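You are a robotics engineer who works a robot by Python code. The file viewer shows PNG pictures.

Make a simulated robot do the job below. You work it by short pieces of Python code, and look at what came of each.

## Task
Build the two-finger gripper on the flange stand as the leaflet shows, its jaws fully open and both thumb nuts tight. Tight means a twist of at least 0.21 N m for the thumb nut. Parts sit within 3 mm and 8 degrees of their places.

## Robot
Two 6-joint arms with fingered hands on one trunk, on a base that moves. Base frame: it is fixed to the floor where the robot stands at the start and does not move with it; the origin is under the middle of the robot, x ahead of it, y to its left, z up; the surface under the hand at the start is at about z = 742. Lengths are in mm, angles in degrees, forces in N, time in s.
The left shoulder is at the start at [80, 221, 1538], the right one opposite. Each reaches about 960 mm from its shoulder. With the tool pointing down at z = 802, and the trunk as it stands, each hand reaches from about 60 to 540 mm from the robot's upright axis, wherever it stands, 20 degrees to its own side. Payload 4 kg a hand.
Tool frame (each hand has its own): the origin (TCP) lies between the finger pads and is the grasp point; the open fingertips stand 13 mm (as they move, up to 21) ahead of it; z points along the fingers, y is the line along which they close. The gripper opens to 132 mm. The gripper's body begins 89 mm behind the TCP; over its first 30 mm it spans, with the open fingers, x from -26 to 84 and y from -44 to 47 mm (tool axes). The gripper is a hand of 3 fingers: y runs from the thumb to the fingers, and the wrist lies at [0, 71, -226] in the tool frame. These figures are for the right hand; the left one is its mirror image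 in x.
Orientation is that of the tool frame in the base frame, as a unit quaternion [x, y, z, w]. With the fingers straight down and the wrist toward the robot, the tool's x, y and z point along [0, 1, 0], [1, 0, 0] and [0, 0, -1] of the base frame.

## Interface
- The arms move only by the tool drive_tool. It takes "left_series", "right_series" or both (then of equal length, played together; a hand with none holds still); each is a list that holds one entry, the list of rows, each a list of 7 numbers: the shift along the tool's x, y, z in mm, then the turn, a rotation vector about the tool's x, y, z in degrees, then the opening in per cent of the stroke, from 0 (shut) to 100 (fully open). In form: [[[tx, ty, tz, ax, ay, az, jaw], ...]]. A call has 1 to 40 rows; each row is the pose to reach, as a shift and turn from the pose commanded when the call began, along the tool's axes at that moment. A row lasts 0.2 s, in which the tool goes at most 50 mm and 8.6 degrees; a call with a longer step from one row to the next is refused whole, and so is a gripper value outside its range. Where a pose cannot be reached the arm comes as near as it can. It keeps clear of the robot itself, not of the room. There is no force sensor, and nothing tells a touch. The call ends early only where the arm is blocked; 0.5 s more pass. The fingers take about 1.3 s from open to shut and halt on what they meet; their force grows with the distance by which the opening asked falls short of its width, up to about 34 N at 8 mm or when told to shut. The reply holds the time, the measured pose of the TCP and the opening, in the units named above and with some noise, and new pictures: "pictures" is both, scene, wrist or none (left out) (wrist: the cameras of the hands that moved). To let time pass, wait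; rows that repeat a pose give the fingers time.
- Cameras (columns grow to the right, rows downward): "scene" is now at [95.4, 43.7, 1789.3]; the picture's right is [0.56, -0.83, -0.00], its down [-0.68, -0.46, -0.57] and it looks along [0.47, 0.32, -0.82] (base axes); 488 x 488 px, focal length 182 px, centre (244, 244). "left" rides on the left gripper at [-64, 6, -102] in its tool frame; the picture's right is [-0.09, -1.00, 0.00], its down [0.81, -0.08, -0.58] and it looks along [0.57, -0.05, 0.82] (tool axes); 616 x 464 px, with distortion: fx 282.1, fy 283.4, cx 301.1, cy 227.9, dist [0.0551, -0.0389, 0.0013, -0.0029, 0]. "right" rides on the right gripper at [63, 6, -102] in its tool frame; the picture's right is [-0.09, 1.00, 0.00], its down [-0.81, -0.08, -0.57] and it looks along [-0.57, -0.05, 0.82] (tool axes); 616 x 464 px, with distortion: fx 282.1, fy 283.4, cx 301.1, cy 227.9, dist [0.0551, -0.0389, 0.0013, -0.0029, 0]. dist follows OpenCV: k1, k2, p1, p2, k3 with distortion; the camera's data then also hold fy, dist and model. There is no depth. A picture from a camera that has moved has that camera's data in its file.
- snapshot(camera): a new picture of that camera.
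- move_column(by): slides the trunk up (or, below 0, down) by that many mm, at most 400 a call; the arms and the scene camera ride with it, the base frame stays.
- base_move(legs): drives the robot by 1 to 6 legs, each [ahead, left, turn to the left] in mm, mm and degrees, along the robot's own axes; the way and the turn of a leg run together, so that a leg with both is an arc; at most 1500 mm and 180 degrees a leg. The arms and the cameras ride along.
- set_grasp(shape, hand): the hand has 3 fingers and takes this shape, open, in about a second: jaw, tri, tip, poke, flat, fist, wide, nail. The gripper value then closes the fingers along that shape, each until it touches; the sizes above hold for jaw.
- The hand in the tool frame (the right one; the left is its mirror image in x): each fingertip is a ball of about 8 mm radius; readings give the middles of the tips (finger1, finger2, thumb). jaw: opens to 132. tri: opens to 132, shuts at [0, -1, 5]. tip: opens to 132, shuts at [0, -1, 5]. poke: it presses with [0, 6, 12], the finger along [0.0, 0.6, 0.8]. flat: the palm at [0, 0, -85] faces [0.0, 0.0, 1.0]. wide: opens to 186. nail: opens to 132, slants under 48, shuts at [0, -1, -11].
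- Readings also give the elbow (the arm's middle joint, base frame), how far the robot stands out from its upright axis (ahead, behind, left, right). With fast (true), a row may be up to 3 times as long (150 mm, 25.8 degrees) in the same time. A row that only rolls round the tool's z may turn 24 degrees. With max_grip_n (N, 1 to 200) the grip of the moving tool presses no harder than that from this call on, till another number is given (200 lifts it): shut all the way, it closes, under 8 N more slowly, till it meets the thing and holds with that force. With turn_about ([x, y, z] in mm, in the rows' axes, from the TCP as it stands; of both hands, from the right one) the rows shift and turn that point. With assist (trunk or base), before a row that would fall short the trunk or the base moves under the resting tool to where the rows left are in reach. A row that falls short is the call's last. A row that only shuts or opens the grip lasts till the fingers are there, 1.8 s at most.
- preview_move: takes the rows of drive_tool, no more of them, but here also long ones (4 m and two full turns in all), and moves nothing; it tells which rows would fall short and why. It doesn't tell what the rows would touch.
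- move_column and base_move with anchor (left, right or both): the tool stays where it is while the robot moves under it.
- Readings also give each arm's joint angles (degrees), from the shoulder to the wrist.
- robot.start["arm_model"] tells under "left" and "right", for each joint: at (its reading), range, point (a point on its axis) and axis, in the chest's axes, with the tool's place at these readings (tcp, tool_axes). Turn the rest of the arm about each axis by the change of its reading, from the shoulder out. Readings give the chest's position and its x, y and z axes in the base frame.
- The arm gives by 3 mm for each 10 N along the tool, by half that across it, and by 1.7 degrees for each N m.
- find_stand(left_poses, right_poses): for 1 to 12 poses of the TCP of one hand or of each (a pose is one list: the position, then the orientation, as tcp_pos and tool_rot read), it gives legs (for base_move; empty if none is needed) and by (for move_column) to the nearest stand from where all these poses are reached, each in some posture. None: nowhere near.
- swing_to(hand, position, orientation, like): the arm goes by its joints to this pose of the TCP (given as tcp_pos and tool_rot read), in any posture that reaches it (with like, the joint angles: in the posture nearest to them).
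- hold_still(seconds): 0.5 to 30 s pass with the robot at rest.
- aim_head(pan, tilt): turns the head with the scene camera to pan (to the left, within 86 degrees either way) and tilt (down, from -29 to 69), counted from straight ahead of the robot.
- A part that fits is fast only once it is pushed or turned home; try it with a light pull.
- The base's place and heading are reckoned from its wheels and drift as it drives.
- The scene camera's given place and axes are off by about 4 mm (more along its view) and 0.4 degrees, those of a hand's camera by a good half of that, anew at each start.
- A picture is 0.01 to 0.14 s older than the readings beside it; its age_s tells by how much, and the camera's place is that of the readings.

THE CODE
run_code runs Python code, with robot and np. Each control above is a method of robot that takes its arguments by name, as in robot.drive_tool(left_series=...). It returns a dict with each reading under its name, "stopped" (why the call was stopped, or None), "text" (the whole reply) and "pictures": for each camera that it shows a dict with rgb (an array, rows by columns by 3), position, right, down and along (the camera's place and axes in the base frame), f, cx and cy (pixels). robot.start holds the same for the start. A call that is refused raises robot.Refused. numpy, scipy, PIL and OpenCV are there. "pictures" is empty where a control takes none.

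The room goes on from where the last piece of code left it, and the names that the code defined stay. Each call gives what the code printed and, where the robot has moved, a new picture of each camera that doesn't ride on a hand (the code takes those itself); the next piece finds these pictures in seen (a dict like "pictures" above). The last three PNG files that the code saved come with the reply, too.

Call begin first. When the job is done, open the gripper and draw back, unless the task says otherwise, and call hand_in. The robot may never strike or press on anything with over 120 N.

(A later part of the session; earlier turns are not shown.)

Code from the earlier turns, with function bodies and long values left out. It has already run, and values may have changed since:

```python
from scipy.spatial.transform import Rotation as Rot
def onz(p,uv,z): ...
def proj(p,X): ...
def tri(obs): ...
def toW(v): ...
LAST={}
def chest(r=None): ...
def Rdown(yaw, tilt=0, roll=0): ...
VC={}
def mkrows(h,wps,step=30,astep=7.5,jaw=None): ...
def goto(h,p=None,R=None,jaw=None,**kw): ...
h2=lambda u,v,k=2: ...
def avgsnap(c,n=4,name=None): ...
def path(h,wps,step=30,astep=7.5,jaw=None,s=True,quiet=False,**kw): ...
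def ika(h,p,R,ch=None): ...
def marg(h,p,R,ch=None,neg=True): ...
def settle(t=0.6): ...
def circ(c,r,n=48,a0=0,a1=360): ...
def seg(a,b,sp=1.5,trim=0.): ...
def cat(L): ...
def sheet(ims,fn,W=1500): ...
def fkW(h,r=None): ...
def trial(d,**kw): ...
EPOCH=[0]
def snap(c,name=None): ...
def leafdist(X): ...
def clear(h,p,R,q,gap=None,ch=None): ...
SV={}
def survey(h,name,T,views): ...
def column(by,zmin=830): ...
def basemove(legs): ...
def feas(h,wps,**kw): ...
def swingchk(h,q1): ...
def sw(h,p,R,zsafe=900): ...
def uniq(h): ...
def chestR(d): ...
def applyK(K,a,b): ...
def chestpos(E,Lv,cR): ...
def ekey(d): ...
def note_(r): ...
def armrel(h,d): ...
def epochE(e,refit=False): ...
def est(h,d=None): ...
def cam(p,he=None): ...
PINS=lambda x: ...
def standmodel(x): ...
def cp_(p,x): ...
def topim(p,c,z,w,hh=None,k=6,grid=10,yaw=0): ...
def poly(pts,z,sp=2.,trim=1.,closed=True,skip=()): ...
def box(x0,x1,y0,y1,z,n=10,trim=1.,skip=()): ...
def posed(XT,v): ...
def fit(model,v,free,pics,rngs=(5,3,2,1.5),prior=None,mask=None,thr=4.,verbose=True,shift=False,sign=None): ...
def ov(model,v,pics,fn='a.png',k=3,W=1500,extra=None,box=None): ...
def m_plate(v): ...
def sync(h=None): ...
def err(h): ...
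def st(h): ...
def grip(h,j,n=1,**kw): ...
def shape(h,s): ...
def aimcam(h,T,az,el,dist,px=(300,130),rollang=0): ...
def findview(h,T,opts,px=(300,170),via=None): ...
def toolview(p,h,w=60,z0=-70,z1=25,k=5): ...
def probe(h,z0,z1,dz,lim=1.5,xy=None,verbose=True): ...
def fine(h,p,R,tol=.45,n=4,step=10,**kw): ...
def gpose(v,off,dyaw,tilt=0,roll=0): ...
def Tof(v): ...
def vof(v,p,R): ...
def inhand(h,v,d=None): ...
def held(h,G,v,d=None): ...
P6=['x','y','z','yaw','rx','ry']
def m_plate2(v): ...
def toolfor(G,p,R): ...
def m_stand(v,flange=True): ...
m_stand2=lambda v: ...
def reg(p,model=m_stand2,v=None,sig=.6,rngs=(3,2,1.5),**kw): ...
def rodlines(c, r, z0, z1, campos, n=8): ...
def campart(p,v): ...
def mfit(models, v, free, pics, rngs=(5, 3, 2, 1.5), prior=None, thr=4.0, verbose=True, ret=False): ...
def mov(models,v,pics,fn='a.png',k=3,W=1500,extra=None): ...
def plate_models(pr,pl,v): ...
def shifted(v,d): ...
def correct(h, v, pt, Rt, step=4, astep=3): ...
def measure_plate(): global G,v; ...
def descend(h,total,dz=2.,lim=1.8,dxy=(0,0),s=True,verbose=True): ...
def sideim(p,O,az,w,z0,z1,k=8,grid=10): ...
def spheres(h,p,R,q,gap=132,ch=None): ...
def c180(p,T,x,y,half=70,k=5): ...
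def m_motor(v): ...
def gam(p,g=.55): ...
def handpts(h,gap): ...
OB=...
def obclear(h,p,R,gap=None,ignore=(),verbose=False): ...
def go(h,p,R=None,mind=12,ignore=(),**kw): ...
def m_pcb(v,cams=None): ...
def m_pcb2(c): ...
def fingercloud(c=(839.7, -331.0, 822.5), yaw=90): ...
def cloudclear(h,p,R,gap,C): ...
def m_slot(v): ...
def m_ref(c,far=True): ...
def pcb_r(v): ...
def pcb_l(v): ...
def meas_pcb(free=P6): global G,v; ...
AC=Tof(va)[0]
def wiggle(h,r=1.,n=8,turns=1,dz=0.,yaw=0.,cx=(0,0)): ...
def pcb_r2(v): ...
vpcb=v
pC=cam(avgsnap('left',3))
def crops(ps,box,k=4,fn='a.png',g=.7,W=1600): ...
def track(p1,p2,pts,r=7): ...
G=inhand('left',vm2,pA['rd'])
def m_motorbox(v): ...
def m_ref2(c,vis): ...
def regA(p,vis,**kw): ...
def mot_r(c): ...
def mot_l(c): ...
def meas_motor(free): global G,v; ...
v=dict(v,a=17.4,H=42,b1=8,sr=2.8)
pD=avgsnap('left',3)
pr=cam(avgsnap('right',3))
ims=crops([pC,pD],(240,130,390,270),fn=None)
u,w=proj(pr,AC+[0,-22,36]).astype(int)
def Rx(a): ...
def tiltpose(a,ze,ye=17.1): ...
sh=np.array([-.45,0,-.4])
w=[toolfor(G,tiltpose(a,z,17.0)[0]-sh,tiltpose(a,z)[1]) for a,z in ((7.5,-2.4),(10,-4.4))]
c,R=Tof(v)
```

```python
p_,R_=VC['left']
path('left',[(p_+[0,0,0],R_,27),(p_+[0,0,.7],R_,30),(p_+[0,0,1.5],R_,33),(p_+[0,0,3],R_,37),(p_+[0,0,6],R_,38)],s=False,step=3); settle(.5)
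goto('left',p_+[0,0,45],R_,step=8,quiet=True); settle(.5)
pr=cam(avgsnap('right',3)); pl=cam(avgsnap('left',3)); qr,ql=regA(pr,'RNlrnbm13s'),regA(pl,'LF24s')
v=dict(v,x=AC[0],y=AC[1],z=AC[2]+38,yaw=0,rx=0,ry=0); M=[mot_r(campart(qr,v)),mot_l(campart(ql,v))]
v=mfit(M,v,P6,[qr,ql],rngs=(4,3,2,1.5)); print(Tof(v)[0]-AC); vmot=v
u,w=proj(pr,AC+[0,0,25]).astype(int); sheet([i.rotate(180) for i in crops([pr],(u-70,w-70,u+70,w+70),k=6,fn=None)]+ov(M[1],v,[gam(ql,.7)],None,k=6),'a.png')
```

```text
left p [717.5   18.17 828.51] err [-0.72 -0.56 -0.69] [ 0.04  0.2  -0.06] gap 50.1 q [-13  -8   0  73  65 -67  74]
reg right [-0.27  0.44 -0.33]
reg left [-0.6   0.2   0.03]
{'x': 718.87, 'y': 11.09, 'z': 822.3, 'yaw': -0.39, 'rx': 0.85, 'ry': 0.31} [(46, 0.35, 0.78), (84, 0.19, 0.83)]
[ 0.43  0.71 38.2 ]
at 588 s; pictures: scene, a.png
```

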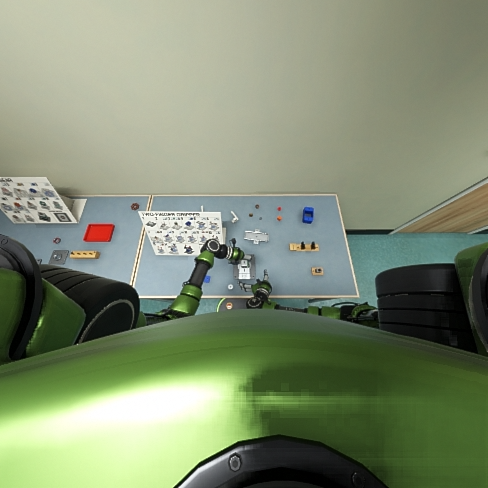

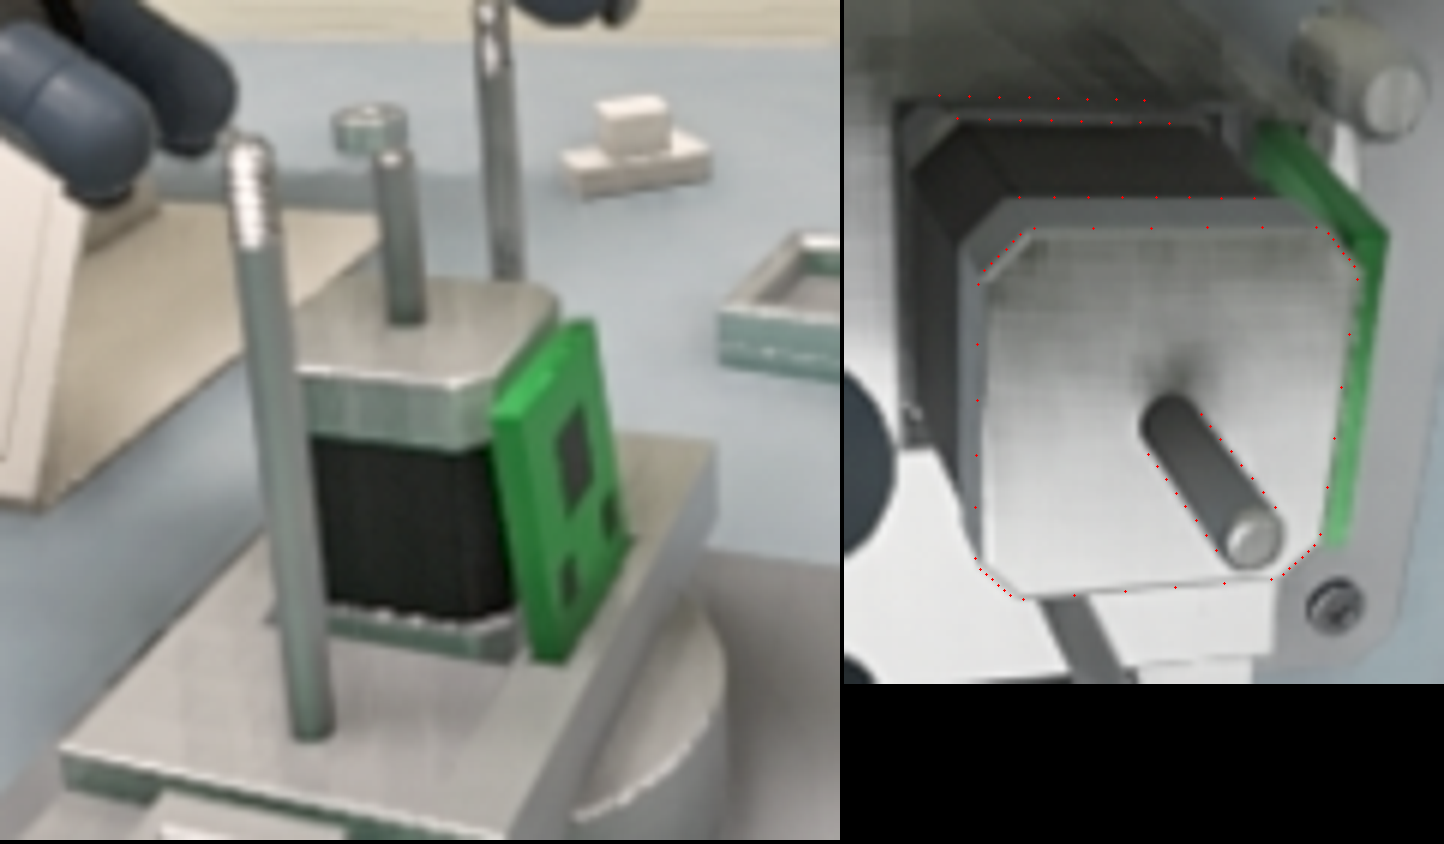

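```python
OB['motor']=(700,737,-8,29,822.5); OB['shaft']=(715,722,7,14,846.5)
go('left',[700,120,930],Rdown(110)); grip('left',100)
def pcbfit(qs,v0):
    M=[]
    for q in qs:
        c=campart(q,v0)
        def m(v,c=c):
            a,b=v['a'],v['b']; L=[seg([-a,s*b,-2],[-a,s*b,-31],-12) for s in (1,-1)]+[seg([-a+1,s*b,0],[a-1,s*b,0],-8) for s in (1,-1)]+[seg([-a,-b+.6,0],[-a,b-.6,0],-3)]
            if c[1]<-25: L.append(seg([a,-b,-2],[a,-b,-31],-10))
            return cat(L)
        M.append(m)
    v=mfit(M,v0,['x','y','z','rx'],qs,rngs=(4,3,2,1.5)); mov(M,v,[gam(q,.7) for q in qs],k=7); print(Tof(v)[0]-AC); return v
qr0=qr
go('right',*findview('right',AC+[0,-22,20],[(183,25,220,0),(186,28,230,0),(190,30,230,0)])); settle()
qr=regA(cam(avgsnap('right',3)),'RNlrnm13s')
v=pcbfit([qr0,qr],dict(vpcb,y=AC[1]-20.5,rx=-4,ry=0,yaw=0))
```

```text
left p [700.22 119.58 929.88] err [ 0.22 -0.42 -0.12] [-0.26  0.03  0.34] gap 50.1 q [ -8 -22   0 109  37 -69 110]
(183, 25, 220, 0) [633.68 -16.45 862.68] 11.4
right p [635.21 -15.16 863.52] err [1.53 1.28 0.85] [-0.03 -0.2   0.32] gap 131.0 q [ -82  -12    0   79  -41 -104    6]
reg right [-0.37  0.56 -0.62]
{'x': 718.54, 'y': -8.64, 'z': 818.13, 'rx': -5.26} [(50, 0.27, 0.88), (40, 0.26, 0.62)]
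[  0.1  -19.02  34.03]
at 593 s; pictures: scene, a.png
```

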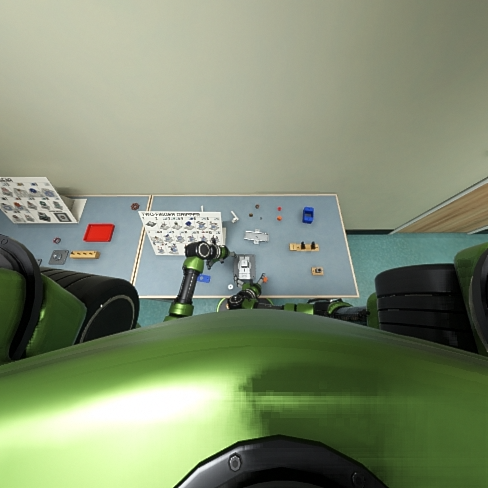

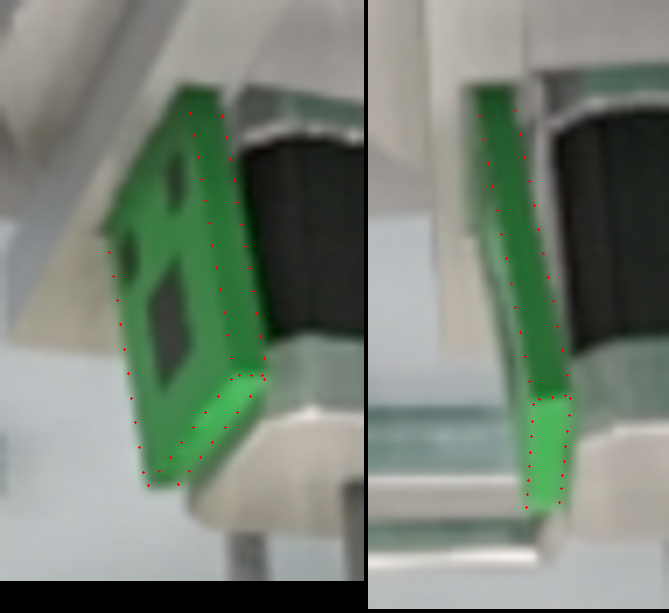

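```python
go('right',[660,-100,920],Rdown(140))
go('right',[680,-60,930],Rdown(180)); grip('right',44)
go('left',[690,200,950],Rdown(130))
Rn=Rdown(180); nail=np.array([0,-42,15.]); Pn=AC+[0,-22.8,34.1]-Rn@nail; print(Pn)
obclear('right',Pn+[0,0,3],Rn,verbose=True)
go('right',Pn+[0,0,60],Rn); fine('right',Pn+[0,0,6],Rn,n=3)
pr=cam(avgsnap('right',3)); ov(m_pcb2(campart(pr,v)),dict(v,h=30),[gam(pr,.7)],k=4,box=(100,100,400,300))
```

```text
right p [661.03 -98.81 919.91] err [ 1.03  1.19 -0.09] [ 0.24  0.09 -0.25] gap 131.0 q [-46 -22   0 107 -40 -84 -90]
right p [679.5  -61.26 929.49] err [-0.5  -1.26 -0.51] [ 0.1  -0.27  0.17] gap 131.0 q [ -44  -23    0  109  -32  -59 -126]
left p [690.28 200.67 949.97] err [ 0.28  0.67 -0.03] [ 0.03  0.23 -0.04] gap 130.9 q [ 10 -27   0 115  36 -70 113]
[676.44 -12.42 833.2 ]
{'rod2': 20.8, 'pcb': 3.0, 'motor': 1.2, 'shaft': 10.9}
right p [676.45 -12.05 894.75] err [0.02 0.37 1.55] [-0.13  0.17 -0.26] gap 57.4 q [ -52  -16    0   98  -36  -61 -116]
right at [676.37 -12.41 839.42] err [-0.07  0.01  0.22] [-0.25 -0.04  0.11] tries 2
at 604 s; pictures: scene, a.png
```

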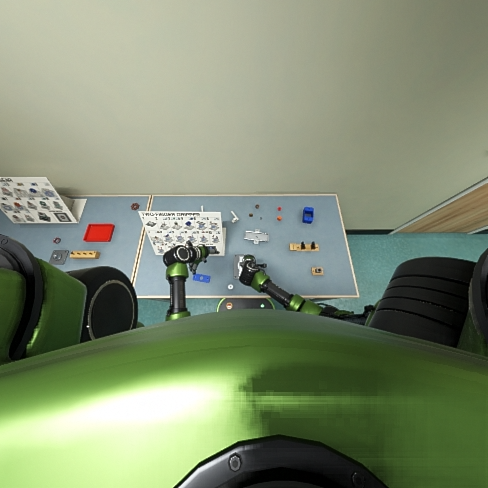

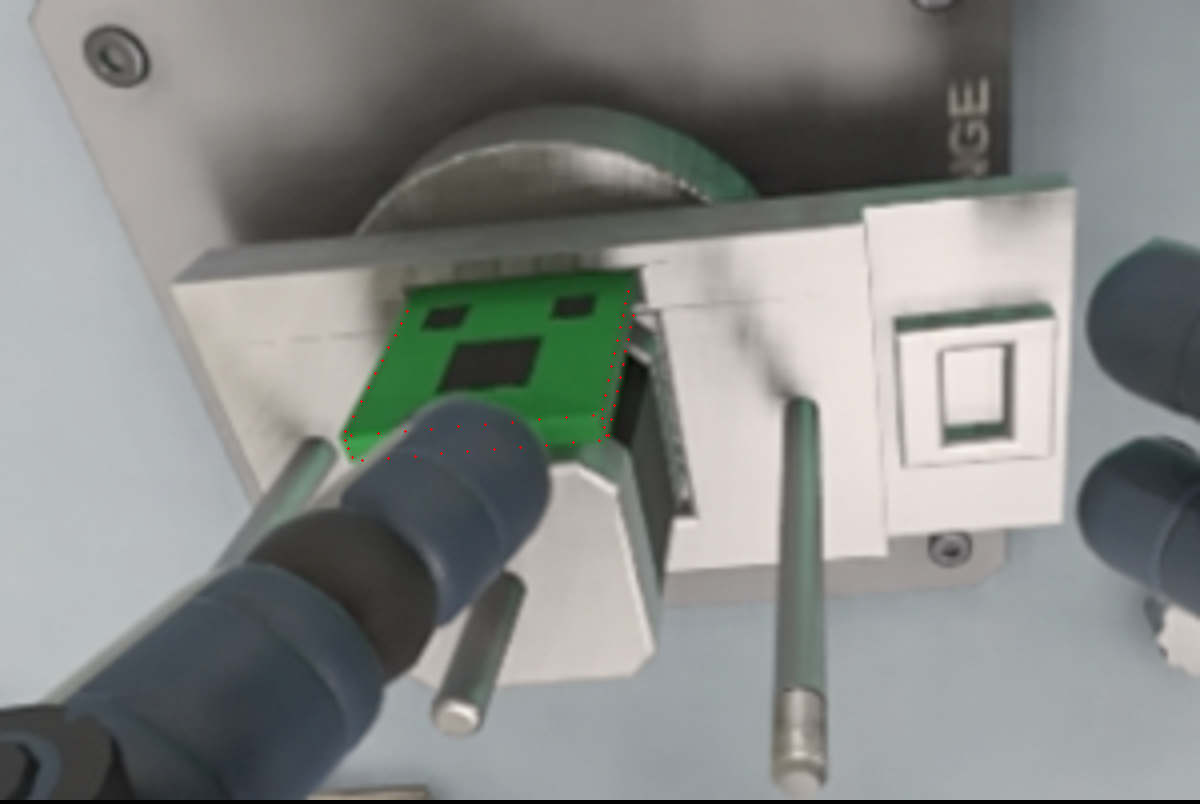

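```python
descend('right',9,1.0,lim=.9)
p_,R_=VC['right']; goto('right',p_+[0,-3.3,0],R_,s=False,step=1); settle(.5); st('right')
pr=cam(avgsnap('right',3)); ims=ov(m_pcb2(campart(pr,v)),dict(vpcb,h=30),[gam(pr,.7)],None,k=4,box=(150,120,330,260))
goto('right',p_+[0,-3.3,6],R_,s=False,step=1.5,quiet=True); goto('right',p_+[0,-3.3,70],R_,s=False,step=12,quiet=True); settle(.5)
grip('right',100); go('right',[660,-80,920],Rdown(130))
go('right',*findview('right',AC+[0,-22,20],[(183,25,220,0),(186,28,230,0),(190,30,230,0)])); settle()
qr=regA(cam(avgsnap('right',3)),'RNlrnm13s'); sheet(ims,'b.png')
u,w=proj(qr,AC+[0,-15,20]).astype(int); ov(m_pcb2(campart(qr,vpcb)),dict(vpcb,h=30),[gam(qr,.7)],k=8,box=(u-50,w-50,u+50,w+50))
```

```text
down 1.0 z 838.89 err [-0.45 -0.13  0.47] [-0.07 -0.01  0.05] 57.4
down 2.0 z 837.12 err [-0.36  0.71 -0.31] [-0.02 -0.05  0.02] 57.5
down 3.0 z 835.86 err [-0.13  0.68 -0.57] [ 0.03  0.01 -0.02] 57.3
down 4.0 z 835.38 err [ 0.45  0.22 -0.04] [-0.03 -0.06  0.1 ] 57.6
down 5.0 z 834.81 err [ 0.51 -0.33  0.39] [-0.04 -0.04  0.07] 57.7
down 6.0 z 834.68 err [0.5  0.43 1.25] [ 0.12 -0.32 -0.01] 57.1
right p [675.71 -15.54 833.78] err [-0.67  0.18  0.36] [-0.03 -0.21  0.15] gap 57.8 q [ -52  -14    0   85  -40  -52 -108]
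right p [675.84 -16.29 833.09] err [-0.53 -0.58 -0.33] [-0.04 -0.14 -0.02] gap 58.6 q [ -52  -14    0   85  -40  -52 -108]
right p [660.08 -80.57 921.45] err [ 0.08 -0.57  1.45] [ 0.23 -0.19 -0.14] gap 132.1 q [-49 -18   0 104 -40 -93 -81]
(183, 25, 220, 0) [633.68 -16.45 862.68] 11.5
right p [632.62 -14.74 861.21] err [-1.06  1.71 -1.46] [ 0.04  0.36 -0.29] gap 132.1 q [ -82  -11    0   78  -40 -104    7]
reg right [-0.5   0.9  -0.86]
at 621 s; pictures: scene, b.png, a.png
```

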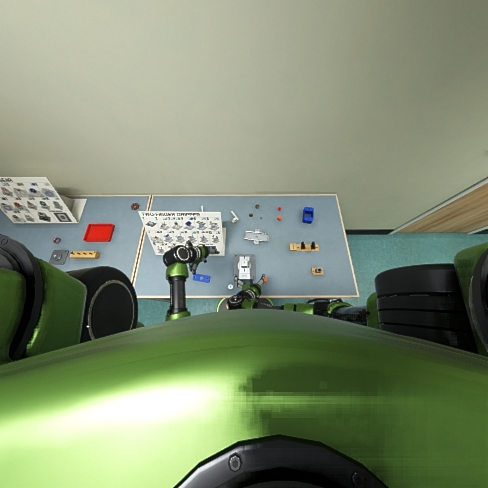

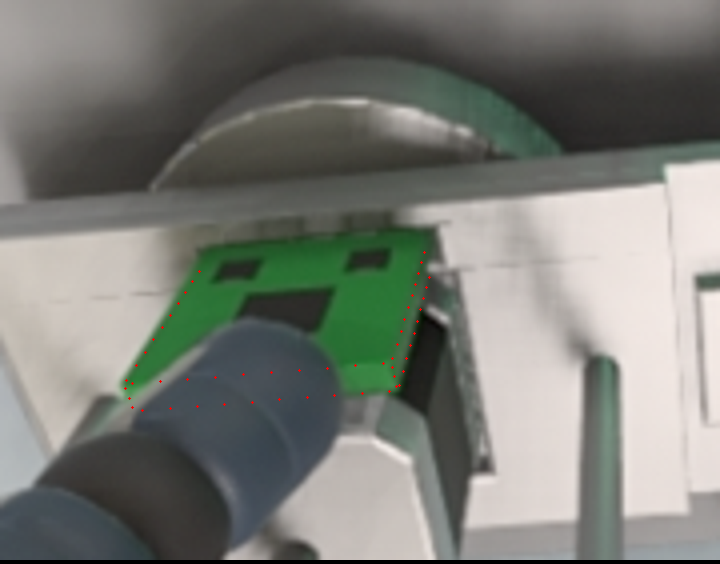

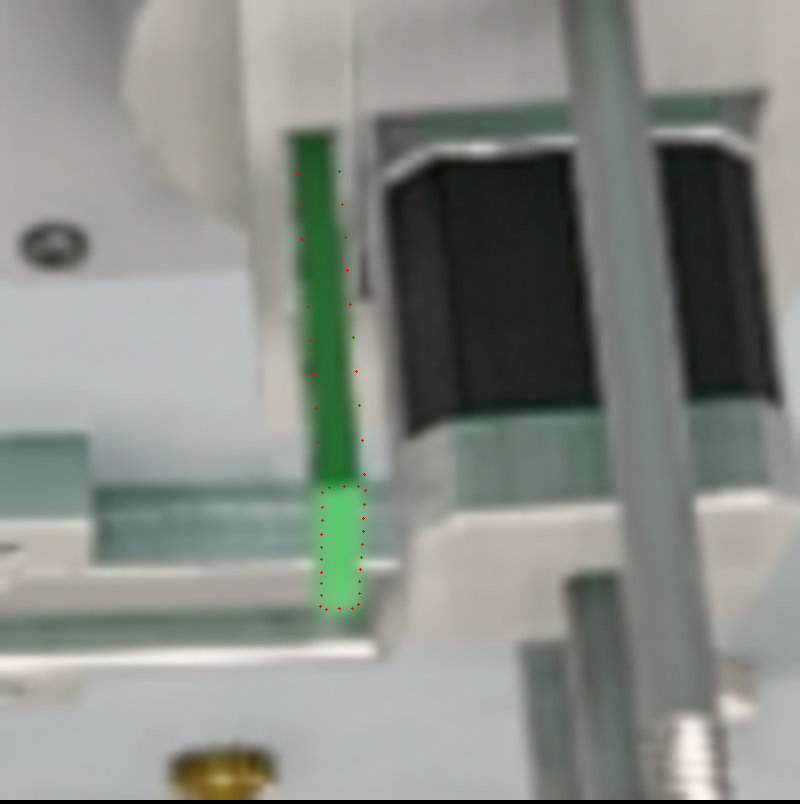

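```python
HS=[cam(p) for p in SV['house']]; RL=[cam(p) for p in SV['rail']]
print(tri([(HS[0],h2(617,179)),(HS[1],proj(HS[1],onz(HS[0],h2(617,179),779)))]))
sheet([topim(gam(p,.6),[1055,-402],779,40,60,k=7) for p in HS],'a.png')
sheet([topim(p,[912,-67],757,85,55,k=5) for p in RL],'b.png',1750)
```

```text
(array([1021.3 , -399.12,  779.  ]), [array([0., 0.]), array([0., 0.])])
at 621 s; pictures: a.png, b.png
```

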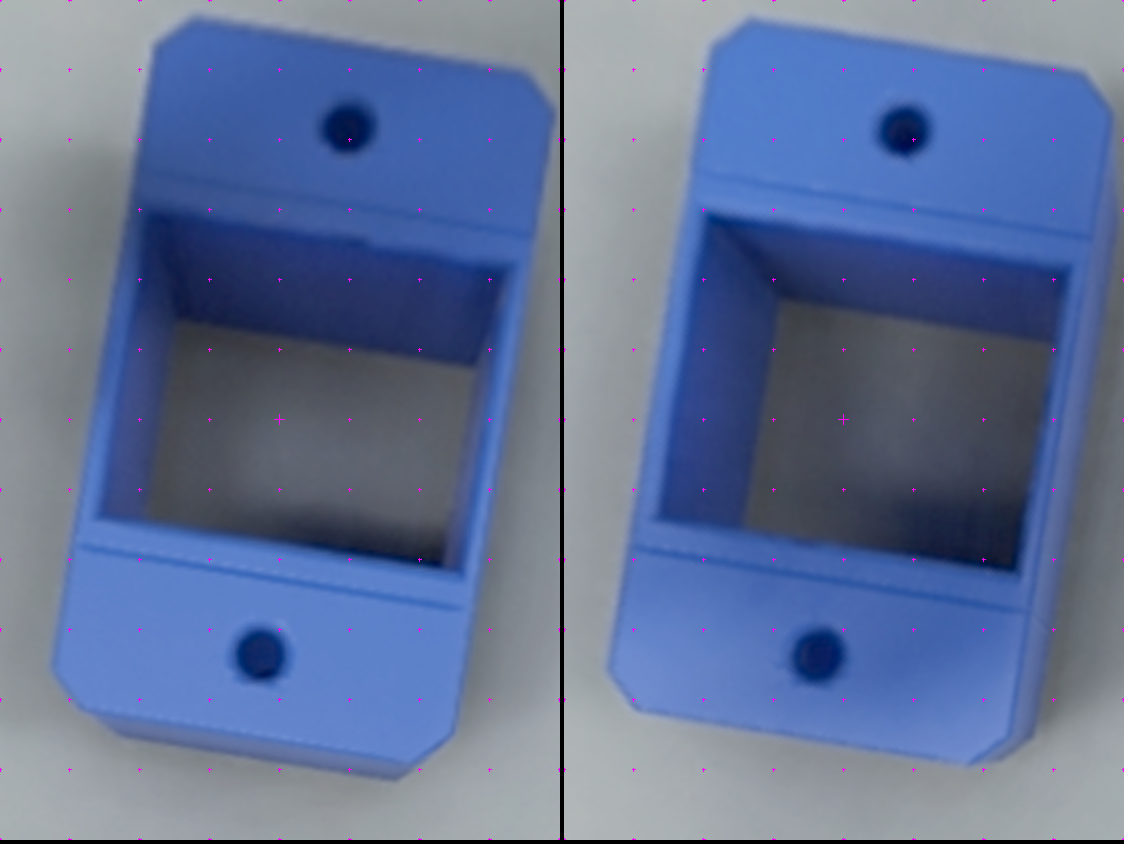

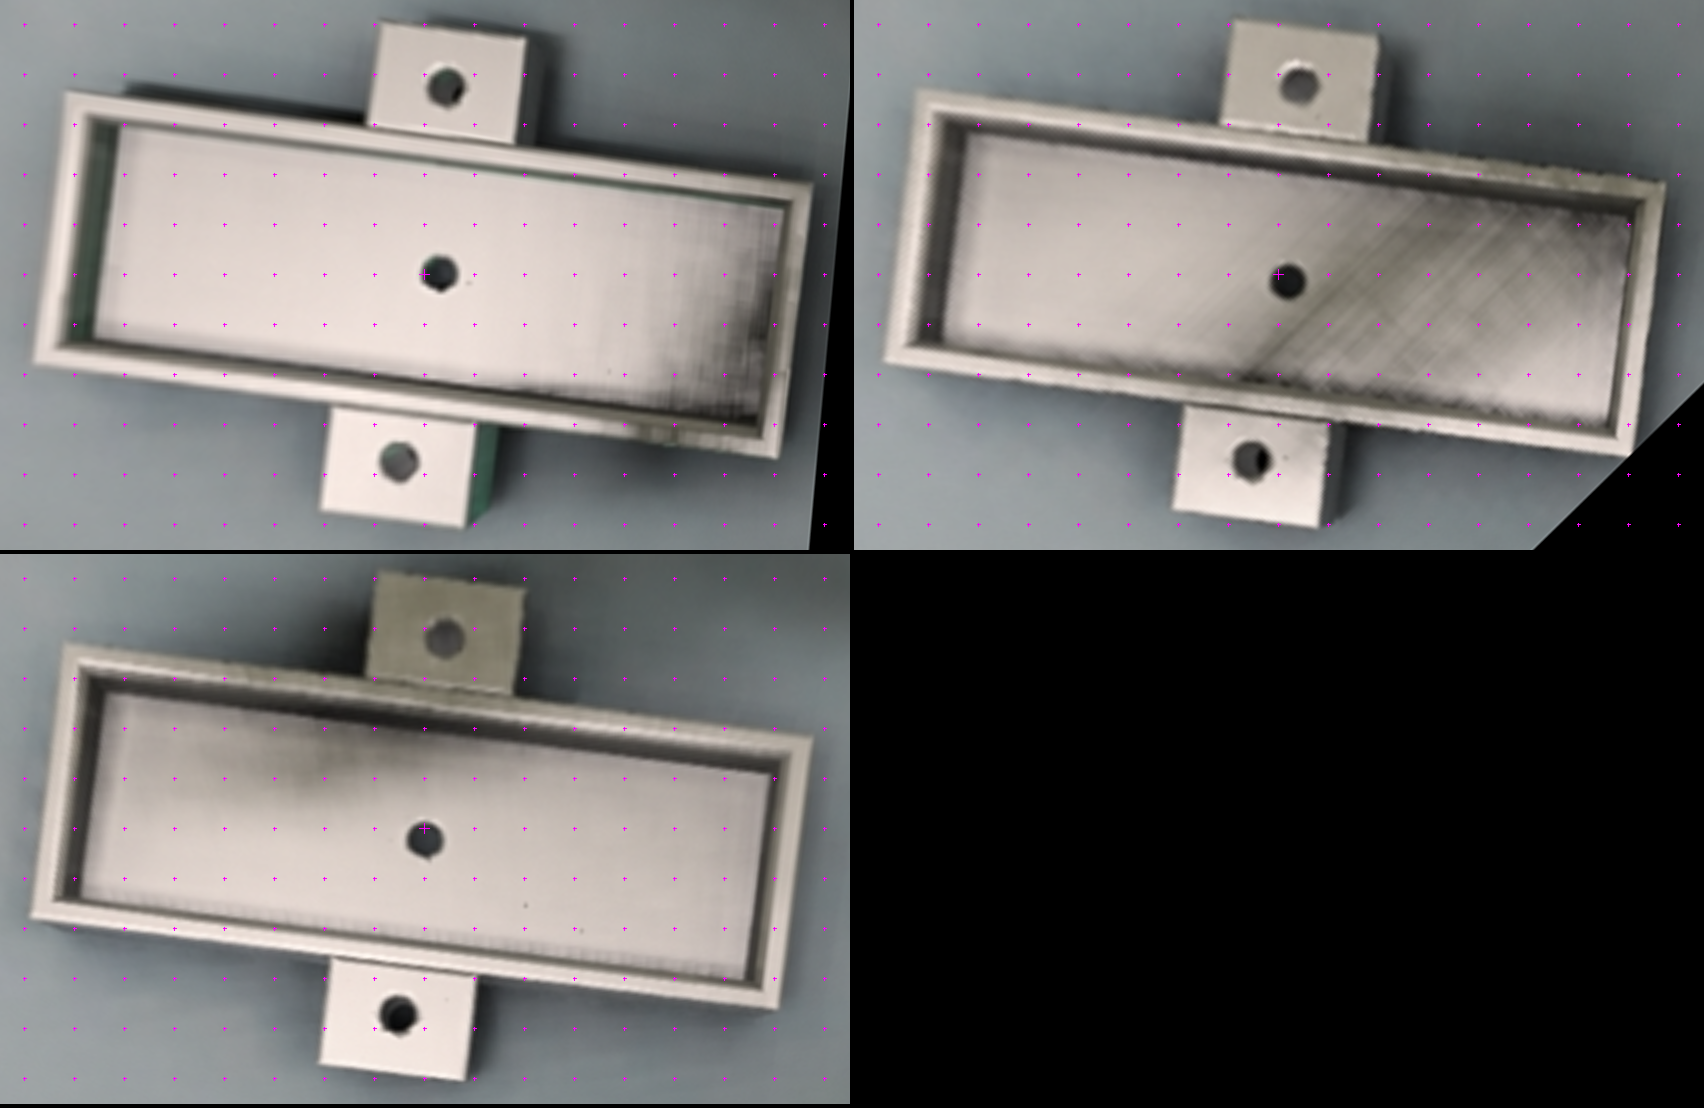

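```python
def m_house(v):
    a,b,c=v['a'],v['b'],v['c']; o=[(a,-b+c),(a,b-c),(a-c,b),(-a+c,b),(-a,b-c),(-a,-b+c),(-a+c,-b),(a-c,-b)]
    return cat([poly(o,0,3.,1),box(-v['ia'],v['ia'],-v['ib'],v['ib'],0,10,2),circ([38,0,0],v['hr'],12),circ([-38,0,0],v['hr'],12)])
vh=dict(x=1059,y=-407.3,z=780,yaw=-9.5,a=50,b=29,c=5,ia=22,ib=26,hr=3.6)
vh=fit(m_house,vh,['x','y','z','yaw','a','b','c','ia','ib','hr'],HS,rngs=(3,2,1.5),thr=2); ov(m_house,vh,[gam(p) for p in HS],k=4)
def column(by,anchor=None,zmin=830):
    cp,cR=chest()
    for h in ('left','right'):
        p,R=est(h); q=np.array(LAST[h+'_joint angles'])
        for t in np.linspace(0,by,8):
            d=np.array([0,0,t])
            if anchor in (h,'both'):
                o=ika(h,p,R,(cp+d,cR)); assert o,(h,'reach',t); mg,q=min(o,key=lambda x:np.abs(x[1]-q).max()); assert mg>1,(h,'limit',t,q)
                c=clear(h,p,R,q,ch=(cp+d,cR))
            else:
                c=clear(h,p+d,R,q,ch=(cp+d,cR)); c2=obclear(h,p+d,R); assert by>0 or c2[0]>25,(h,c2)
            assert c>15,(h,'leaflet',c)
    r=note_(robot.move_column(by=float(by),**({'anchor':anchor} if anchor else {}))); settle(.8); sync()
    if r['stopped']: print(r['text'])
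    print('chest',toW(LAST['chest position']),LAST['trunk travel left (down, up)'],'epoch',EPOCH[0]); st('left'); st('right')
go('right',[680,-120,930],Rdown(120)); go('right',[930,-280,890],Rdown(120))
go('left',[680,420,1080],Rdown(170)); go('left',[590,620,1200],Rdown(215))
for cz in (1260,1280,1300,1320): print(cz,marg('right',[1059,-407,775],Rdown(80.5),(np.array([365,0,cz]),np.eye(3))),marg('right',[1059,-407,850],Rdown(80.5),(np.array([365,0,cz]),np.eye(3)))[0],marg('right',[930,-280,890],Rdown(120),(np.array([365,0,cz]),np.eye(3)))[0])
```

```text
Traceback (most recent call last):
  File "code91", line 6, in <module>
    vh=fit(m_house,vh,['x','y','z','yaw','a','b','c','ia','ib','hr'],HS,rngs=(3,2,1.5),thr=2); ov(m_house,vh,[gam(p) for p in HS],k=4)
  File "code40", line 23, in fit
    s=least_squares(f,np.r_[[v[k] for k in free],sh.ravel() if shift else []]); v=mk(s.x)
  File "code40", line 20, in f
    r=[((proj(p,X+S[i])-m)*n).sum(1)[ok] for i,(p,(m,n,ok)) in enumerate(zip(pics,E))]
         ~~~~~~~~~~~~~~^~
ValueError: operands could not be broadcast together with shapes (166,2) (164,2)
at 621 s; pictures: none, as the robot has not moved
```

```python
def octo(a,b,c,z,na=24,nb=14,nc=3):
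    o=[(a,-b+c),(a,b-c),(a-c,b),(-a+c,b),(-a,b-c),(-a,-b+c),(-a+c,-b),(a-c,-b)]; N=[nb,nc,na,nc,nb,nc,na,nc]
    return cat([seg([*o[i],z],[*o[(i+1)%8],z],-N[i],1) for i in range(8)])
def m_house(v):
    return cat([octo(v['a'],v['b'],v['c'],0),box(-v['ia'],v['ia'],-v['ib'],v['ib'],0,10,2),circ([38,0,0],v['hr'],12),circ([-38,0,0],v['hr'],12)])
vh=fit(m_house,vh,['x','y','z','yaw','a','b','c','ia','ib','hr'],HS,rngs=(3,2,1.5),thr=2); ov(m_house,vh,[gam(p) for p in HS],k=4)
def column(by,anchor=None,zmin=830):
    cp,cR=chest()
    for h in ('left','right'):
        p,R=est(h); q=np.array(LAST[h+'_joint angles'])
        for t in np.linspace(0,by,8):
            d=np.array([0,0,t])
            if anchor in (h,'both'):
                o=ika(h,p,R,(cp+d,cR)); assert o,(h,'reach',t); mg,q=min(o,key=lambda x:np.abs(x[1]-q).max()); assert mg>1,(h,'limit',t,q)
                c=clear(h,p,R,q,ch=(cp+d,cR))
            else:
                c=clear(h,p+d,R,q,ch=(cp+d,cR)); c2=obclear(h,p+d,R); assert by>0 or c2[0]>25,(h,c2)
            assert c>15,(h,'leaflet',c)
    r=note_(robot.move_column(by=float(by),**({'anchor':anchor} if anchor else {}))); settle(.8); sync()
    if r['stopped']: print(r['text'])
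    print('chest',toW(LAST['chest position']),LAST['trunk travel left (down, up)'],'epoch',EPOCH[0]); st('left'); st('right')
go('right',[680,-120,930],Rdown(120)); go('right',[880,-280,900],Rdown(120))
go('left',[680,420,1080],Rdown(170)); go('left',[590,620,1170],Rdown(215))
for cz in (1260,1280,1300,1320): print(cz,marg('right',[1059,-407,775],Rdown(80.5),(np.array([365,0,cz]),np.eye(3))),marg('right',[1059,-407,850],Rdown(80.5),(np.array([365,0,cz]),np.eye(3)))[0],marg('right',[880,-280,900],Rdown(120),(np.array([365,0,cz]),np.eye(3)))[0])
```

```text
{'x': 1057.49, 'y': -406.74, 'z': 783.63, 'yaw': -9.37, 'a': 48.96, 'b': 29.88, 'c': 4.78, 'ia': 21.78, 'ib': 27.05, 'hr': 2.97} n 275 med 0.25 inl 0.79
right p [ 680.72 -119.32  931.37] err [0.72 0.68 1.37] [-0.18 -0.17  0.12] gap 132.1 q [-39 -18   0 106 -40 -94 -82]
right p [ 879.54 -280.31  900.87] err [-0.46 -0.31  0.87] [0.23 0.15 0.2 ] gap 132.1 q [   0    4    0   79  -37  -66 -110]
left hand would fall short: row 1, 2, 3 (row 1: the arm would meet the robot's body; short by 40.0 mm and 6.0 degrees; another posture of the arm reaches the last pose; with assist the robot looks for
Traceback (most recent call last):
  File "code92", line 24, in <module>
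    go('left',[680,420,1080],Rdown(170)); go('left',[590,620,1170],Rdown(215))
    ~~^^^^^^^^^^^^^^^^^^^^^^^^^^^^^^^^^^
  File "code62", line 27, in go
    m=feas(h,[(p,R)]); assert m>0.5,('infeasible',m)
                              ^^^^^
AssertionError: ('infeasible', -96)
at 626 s; pictures: scene, a.png
```

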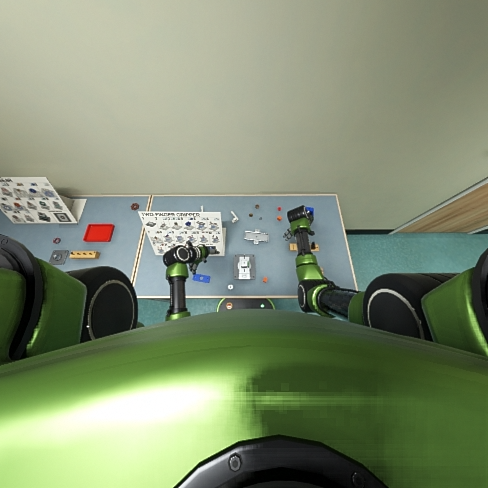

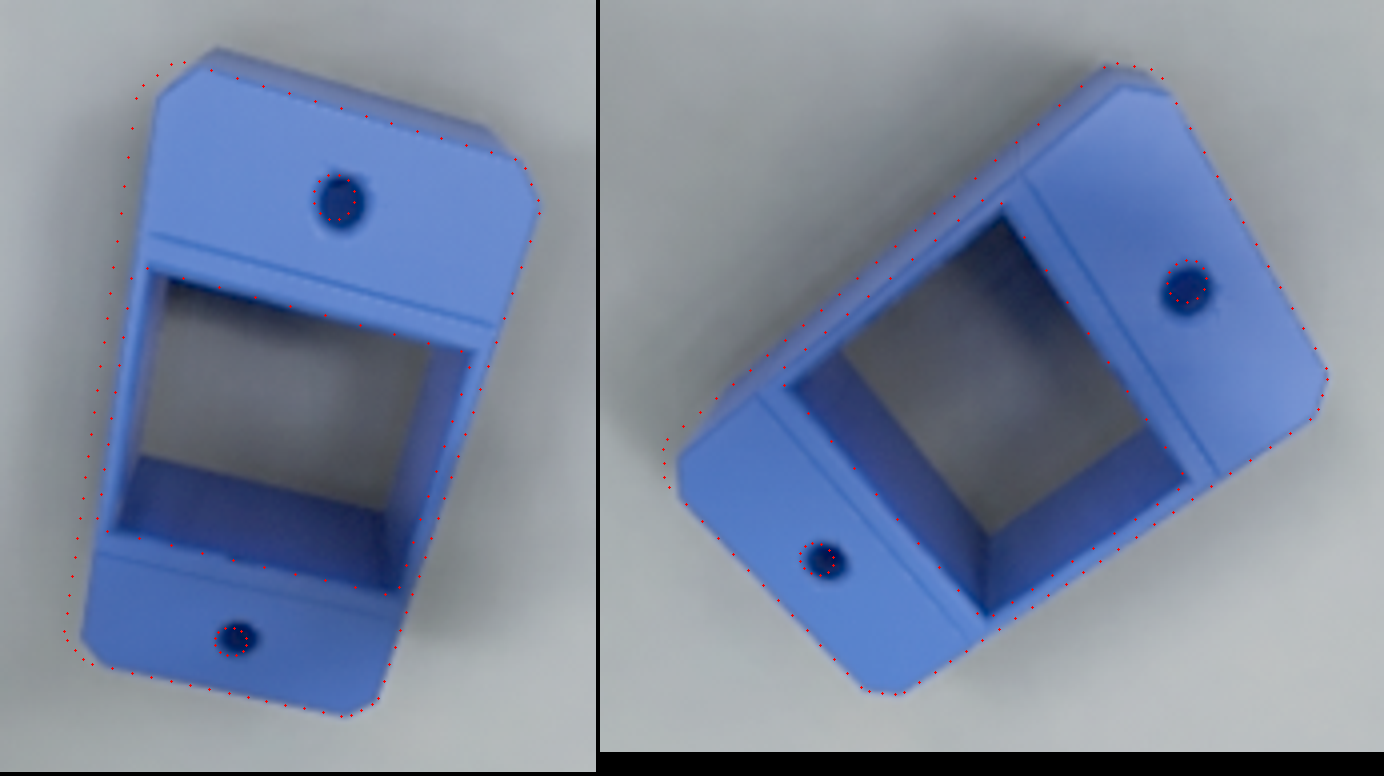

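```python
def prism(pts,z1,z0,c,N,trim=1.,both=False,vert=False):
    # pts counter-clockwise; c = camera in the part frame
    L=[];n=len(pts); fac=[]
    for i in range(n):
        a=np.array(pts[i],float);b=np.array(pts[(i+1)%n],float); d=b-a; nr=np.array([d[1],-d[0]])/np.linalg.norm(d)
        f=(np.array(c[:2])-a)@nr; fac.append(f); k=N[i] if hasattr(N,'__len__') else N
        if k==0: continue
        if f>0:
            L.append(seg([*a,z0],[*b,z0],-k,trim))
            if both and f>15: L.append(seg([*a,z1],[*b,z1],-k,trim))
        else: L.append(seg([*a,z1],[*b,z1],-k,trim))
    if vert:
        for i in range(n):
            if (fac[i]>0)!=(fac[i-1]>0): L.append(seg([*pts[i],z0],[*pts[i],z1],-vert,.7))
    return cat(L)
def octpts(a,b,c): return [(a,-b+c),(a,b-c),(a-c,b),(-a+c,b),(-a,b-c),(-a,-b+c),(-a+c,-b),(a-c,-b)]
def mk_house(c,vert=6):
    def m(v): return cat([prism(octpts(50,29,5),0,-v['H'],c,[14,3,24,3,14,3,24,3],vert=vert),box(-v['ia'],v['ia'],-v['ib'],v['ib'],0,10,2),circ([38,0,0],v['hr'],12),circ([-38,0,0],v['hr'],12)])
    return m
vh=dict(x=1059,y=-407.3,z=780,yaw=-9.5,rx=0,ry=0,ia=22,ib=26,hr=3.6,H=38.5); M=[mk_house(campart(p,vh)) for p in HS]
vh=mfit(M,vh,['x','y','z','yaw','ia','ib','hr','H'],HS,rngs=(3,2,1.5),thr=2); mov(M,vh,[gam(p) for p in HS],k=4)
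def simpath(h,wps,mind=15,ignore=(),start=None,ch=None):
    if start is None: sync(h); q=np.array(LAST[h+'_joint angles'])
    rows=mkrows(h,wps,20,6); c0=obclear(h,*VC[h],ignore=ignore)[0]; l0=clear(h,*VC[h],q)
    for p,R,_ in rows:
        o=ika(h,p,R)
        if not o: return 'reach'
        mg,qq=min(o,key=lambda x:np.abs(x[1]-q).max())
        if np.abs(qq-q).max()>35: return 'jump'
        if mg<2: return 'limit'
        if abs(qq[5])<min(10,abs(q[5])): return 'singular'
        if qq[0]>5 and qq[1]<-24.5 and qq[1]<q[1]+.01: return 'body'
        q=qq
        if clear(h,p,R,q)<min(20,l0-1): return 'leaflet'
        if obclear(h,p,R,ignore=ignore)[0]<min(mind,c0-.5): return 'obstacle'
    return None
def plan(h,p,R,mind=20,tries=150,run=True,step=30,**kw):
    rs=np.random.RandomState(1); p=np.array(p,float); p0,R0=est(h); rv=Rot.from_matrix(R0.T@R).as_rotvec(); cands=[[(p,R)]]
    for i in range(tries):
        t=rs.uniform(.25,.75); sc_=min(1,.25+i/60)
        cands.append([(p0+(p-p0)*t+rs.normal(0,1,3)*[70,70,50]*sc_+[0,0,30*sc_],Rot.from_rotvec(rs.normal(0,1,3)*np.radians([5,5,25])*sc_).as_matrix()@R0@Rot.from_rotvec(rv*t).as_matrix()),(p,R)])
    why={}
    for w in cands:
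        r=simpath(h,w,mind)
        if r is None and feas(h,w)>0:
            if len(w)>1: print('via',w[0][0])
            return path(h,w,step=step,**kw) if run else w
        why[r]=why.get(r,0)+1
    raise RuntimeError(('no path',why))
plan('left',[600,620,1170],Rdown(215))
for cz in (1260,1280,1300,1320): print(cz,marg('right',[1059,-407,775],Rdown(80.5),(np.array([365,0,cz]),np.eye(3))),marg('right',[1059,-407,850],Rdown(80.5),(np.array([365,0,cz]),np.eye(3)))[0],marg('right',[880,-280,900],Rdown(120),(np.array([365,0,cz]),np.eye(3)))[0])
```

```text
{'x': 1058.56, 'y': -405.16, 'z': 780.62, 'yaw': -9.45, 'ia': 22.1, 'ib': 26.2, 'hr': 3.75, 'H': 76.09} [(156, 0.32, 0.78), (162, 0.36, 0.69)]
left hand would fall short: row 1, 2, 3, 4, 5, 6 (row 1: the arm would meet the robot's body; short by 32.0 mm and 4.0 degrees; another posture of the arm reaches the last pose; with assist the robot 
left hand would fall short: row 1, 2, 3, 4, 5, 6 (row 1: the arm would meet the robot's body; short by 40.0 mm and 7.0 degrees; another posture of the arm reaches the last pose; with assist the robot 
left hand would fall short: row 1, 2, 3, 4, 5, 6 (row 1: the arm would meet the robot's body; short by 42.0 mm and 4.0 degrees; another posture of the arm reaches the last pose; with assist the robot 
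via [ 757.07  372.84 1090.26]
left p [ 596.03  619.91 1169.95] err [-3.97 -0.09 -0.05] [-0.19  0.14 -0.2 ] gap 130.9 q [ 76   7   0 123  25 -97 150]
1260 (np.float64(24.169655148933572), array([ 10.28,  46.13,   0.  ,  45.46, -40.13, -90.83, -91.71])) 14.933690277268695 6.122164018534335
1280 (np.float64(27.18611030853627), array([ 10.29,  46.81,   0.  ,  40.85, -40.16, -87.81, -89.17])) 17.16846505084777 8.764142638165126
1300 (np.float64(30.674031137492037), array([ 10.29,  48.12,   0.  ,  34.97, -40.37, -84.33, -86.22])) 19.548986996396692 11.435861694971578
1320 (np.float64(24.367528938675463), array([ 10.29,  50.77,   0.  ,  26.37, -40.91, -79.8 , -82.31])) 22.10606194163772 14.128268412006577
at 631 s; pictures: scene, a.png
```

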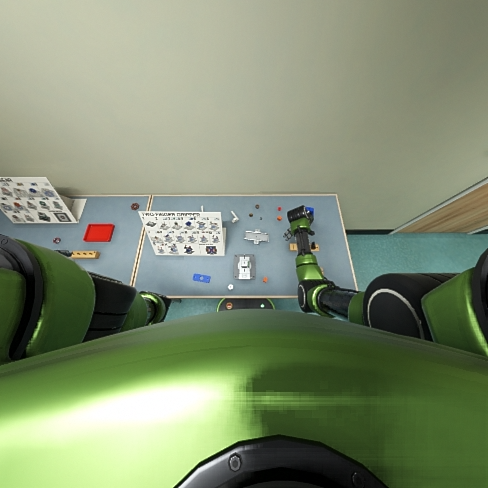

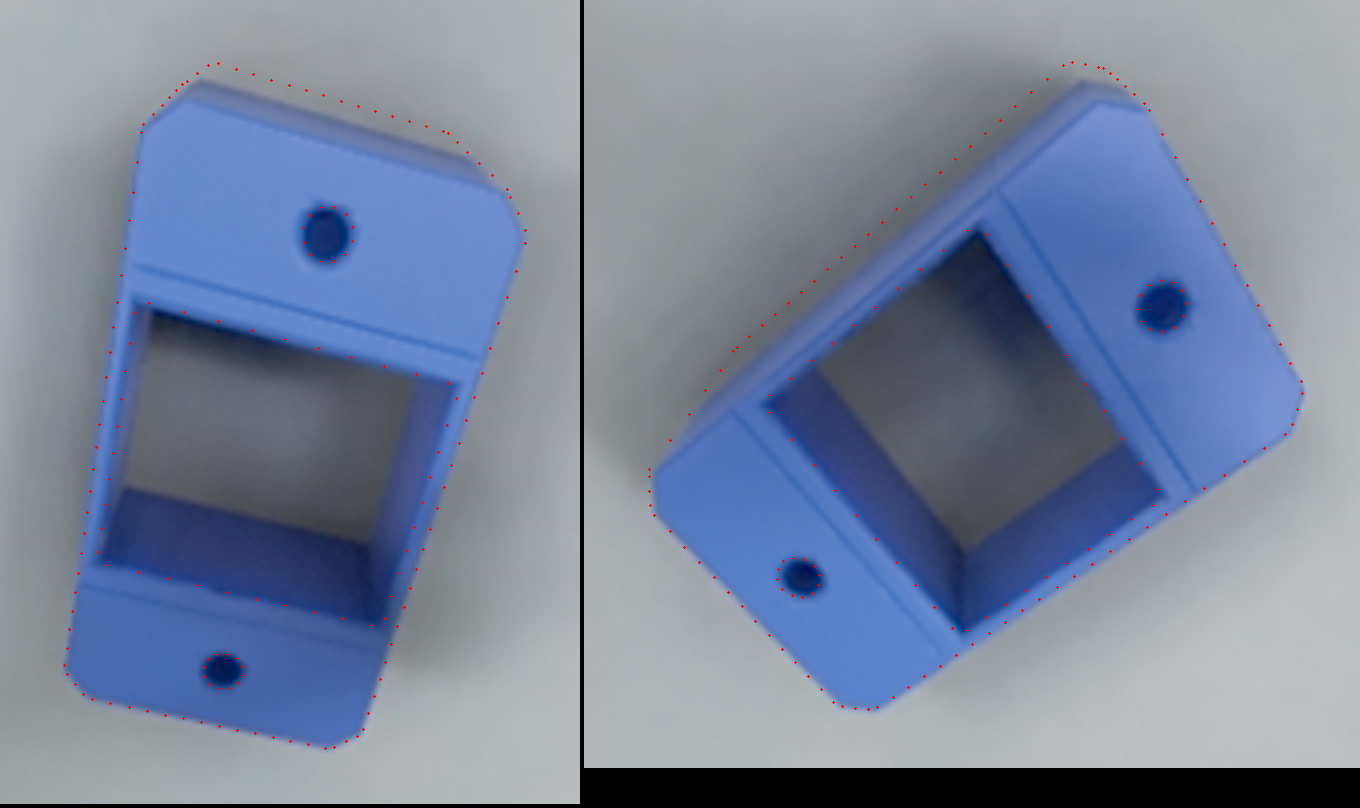

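```python
column(-265,anchor='right')
epochE(EPOCH[0],True)
vh['H']=39.
Pg,Rg=gpose(vh,(0,0,-10),90)
go('right',Pg+[0,0,90],Rg); grip('right',56); settle()
p=cam(avgsnap('right',3)); M=[mk_house(campart(p,vh))]; v=mfit(M,vh,['x','y','z','yaw'],[p],rngs=(12,8,4,2,1.5),thr=2); mov(M,v,[gam(p)],k=4)
```

```text
chest [ 365.58   -0.03 1310.5 ] [-563.0, 277.0] epoch 4
left p [596.7  619.24 904.16] err [0. 0. 0.] [-0. -0.  0.] gap 130.9 q [ 75   7   0 122  25 -96 150]
right p [ 880.32 -279.71  900.68] err [0. 0. 0.] [ 0. -0.  0.] gap 132.1 q [   0   10    0  117  -35 -102 -135]
epoch 4 3 [ 362.75   -0.63 1311.24]
right p [1058.24 -405.99  862.56] err [-0.32 -0.83  1.94] [ 0.06  0.03 -0.19] gap 132.1 q [ 10  45   0  55 -40 -97 -97]
{'x': 1058.11, 'y': -405.8, 'z': 779.86, 'yaw': -9.43} [(164, 0.21, 0.9)]
at 642 s; pictures: scene, a.png
```

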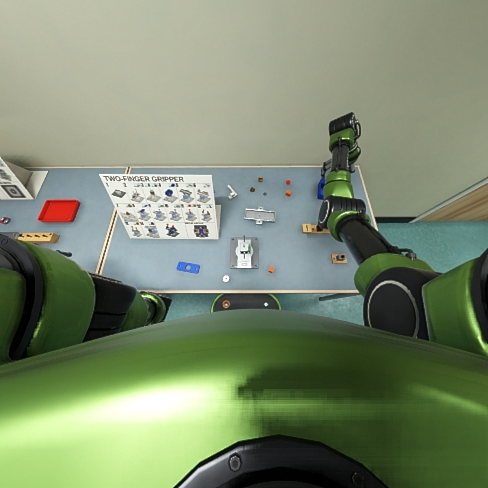

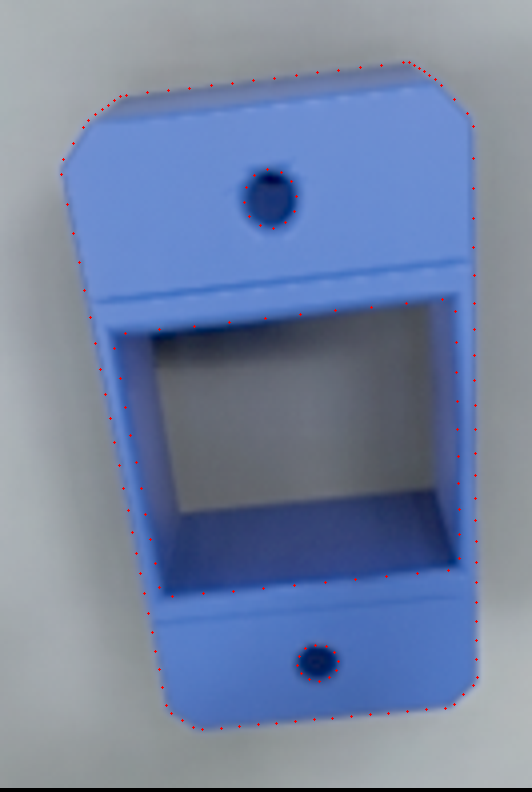

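```python
vh=dict(v,z=780.2)
Pg,Rg=gpose(vh,(0,0,-7),90)
goto('right',Pg+[0,0,25],Rg,step=15,quiet=True); fine('right',Pg,Rg,n=3,tol=.7)
print(grip('right',0,max_grip_n=15)); settle(1); st('right')
def mk_house_h(c):
    def m(v):
        L=[seg([s*44,t*29,0],[s*24,t*29,0],-8) for s in (1,-1) for t in (1,-1)]+[seg([50,-22,0],[50,22,0],-12),box(-v['ia'],v['ia'],-v['ib'],v['ib'],0,10,2),circ([38,0,0],v['hr'],14),circ([-38,0,0],v['hr'],14)]
        if c[0]<-50: L.append(seg([-50,-22,-v['H']],[-50,22,-v['H']],-14))
        return cat(L)
    return m
p=cam(avgsnap('right',3)); m=mk_house_h(campart(p,vh)); v=mfit([m],vh,['x','y','yaw'],[p],thr=2); G=inhand('right',v); print(G[0])
goto('right',est('right')[0]+[0,0,10],Rg,step=3,quiet=True); goto('right',est('right')[0]+[0,0,90],Rg,step=15,quiet=True); settle()
p=cam(avgsnap('right',3)); v=mfit([m],held('right',G,v),P6,[p],thr=2,prior=dict(z=.3,rx=1,ry=1)); G=inhand('right',v); print(G[0]); ov(m,v,[gam(p)],k=3); del OB['house']
```

```text
right at [1057.51 -405.27  773.42] err [-0.6   0.53  0.22] [-0.05  0.12  0.31] tries 3
(53.4, array([[ 11.4,  34.8,   5.1],
       [-11.7,  35.7,   5.3],
       [ -0.7, -35. ,   3.7]]))
right p [1058.68 -405.15  774.24] err [0.57 0.65 1.04] [0.04 0.02 0.3 ] gap 53.3 q [ 10  47   0  36 -40 -84 -86]
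{'x': 1059.47, 'y': -405.13, 'yaw': -9.39} [(115, 0.58, 0.53)]
[-0.78  0.15 -5.96]
{'x': 1057.78, 'y': -406.45, 'z': 880.12, 'yaw': -9.81, 'rx': -0.2, 'ry': -0.69} [(125, 0.33, 0.74)]
[-0.35  0.05 -6.32]
at 653 s; pictures: scene, a.png
```

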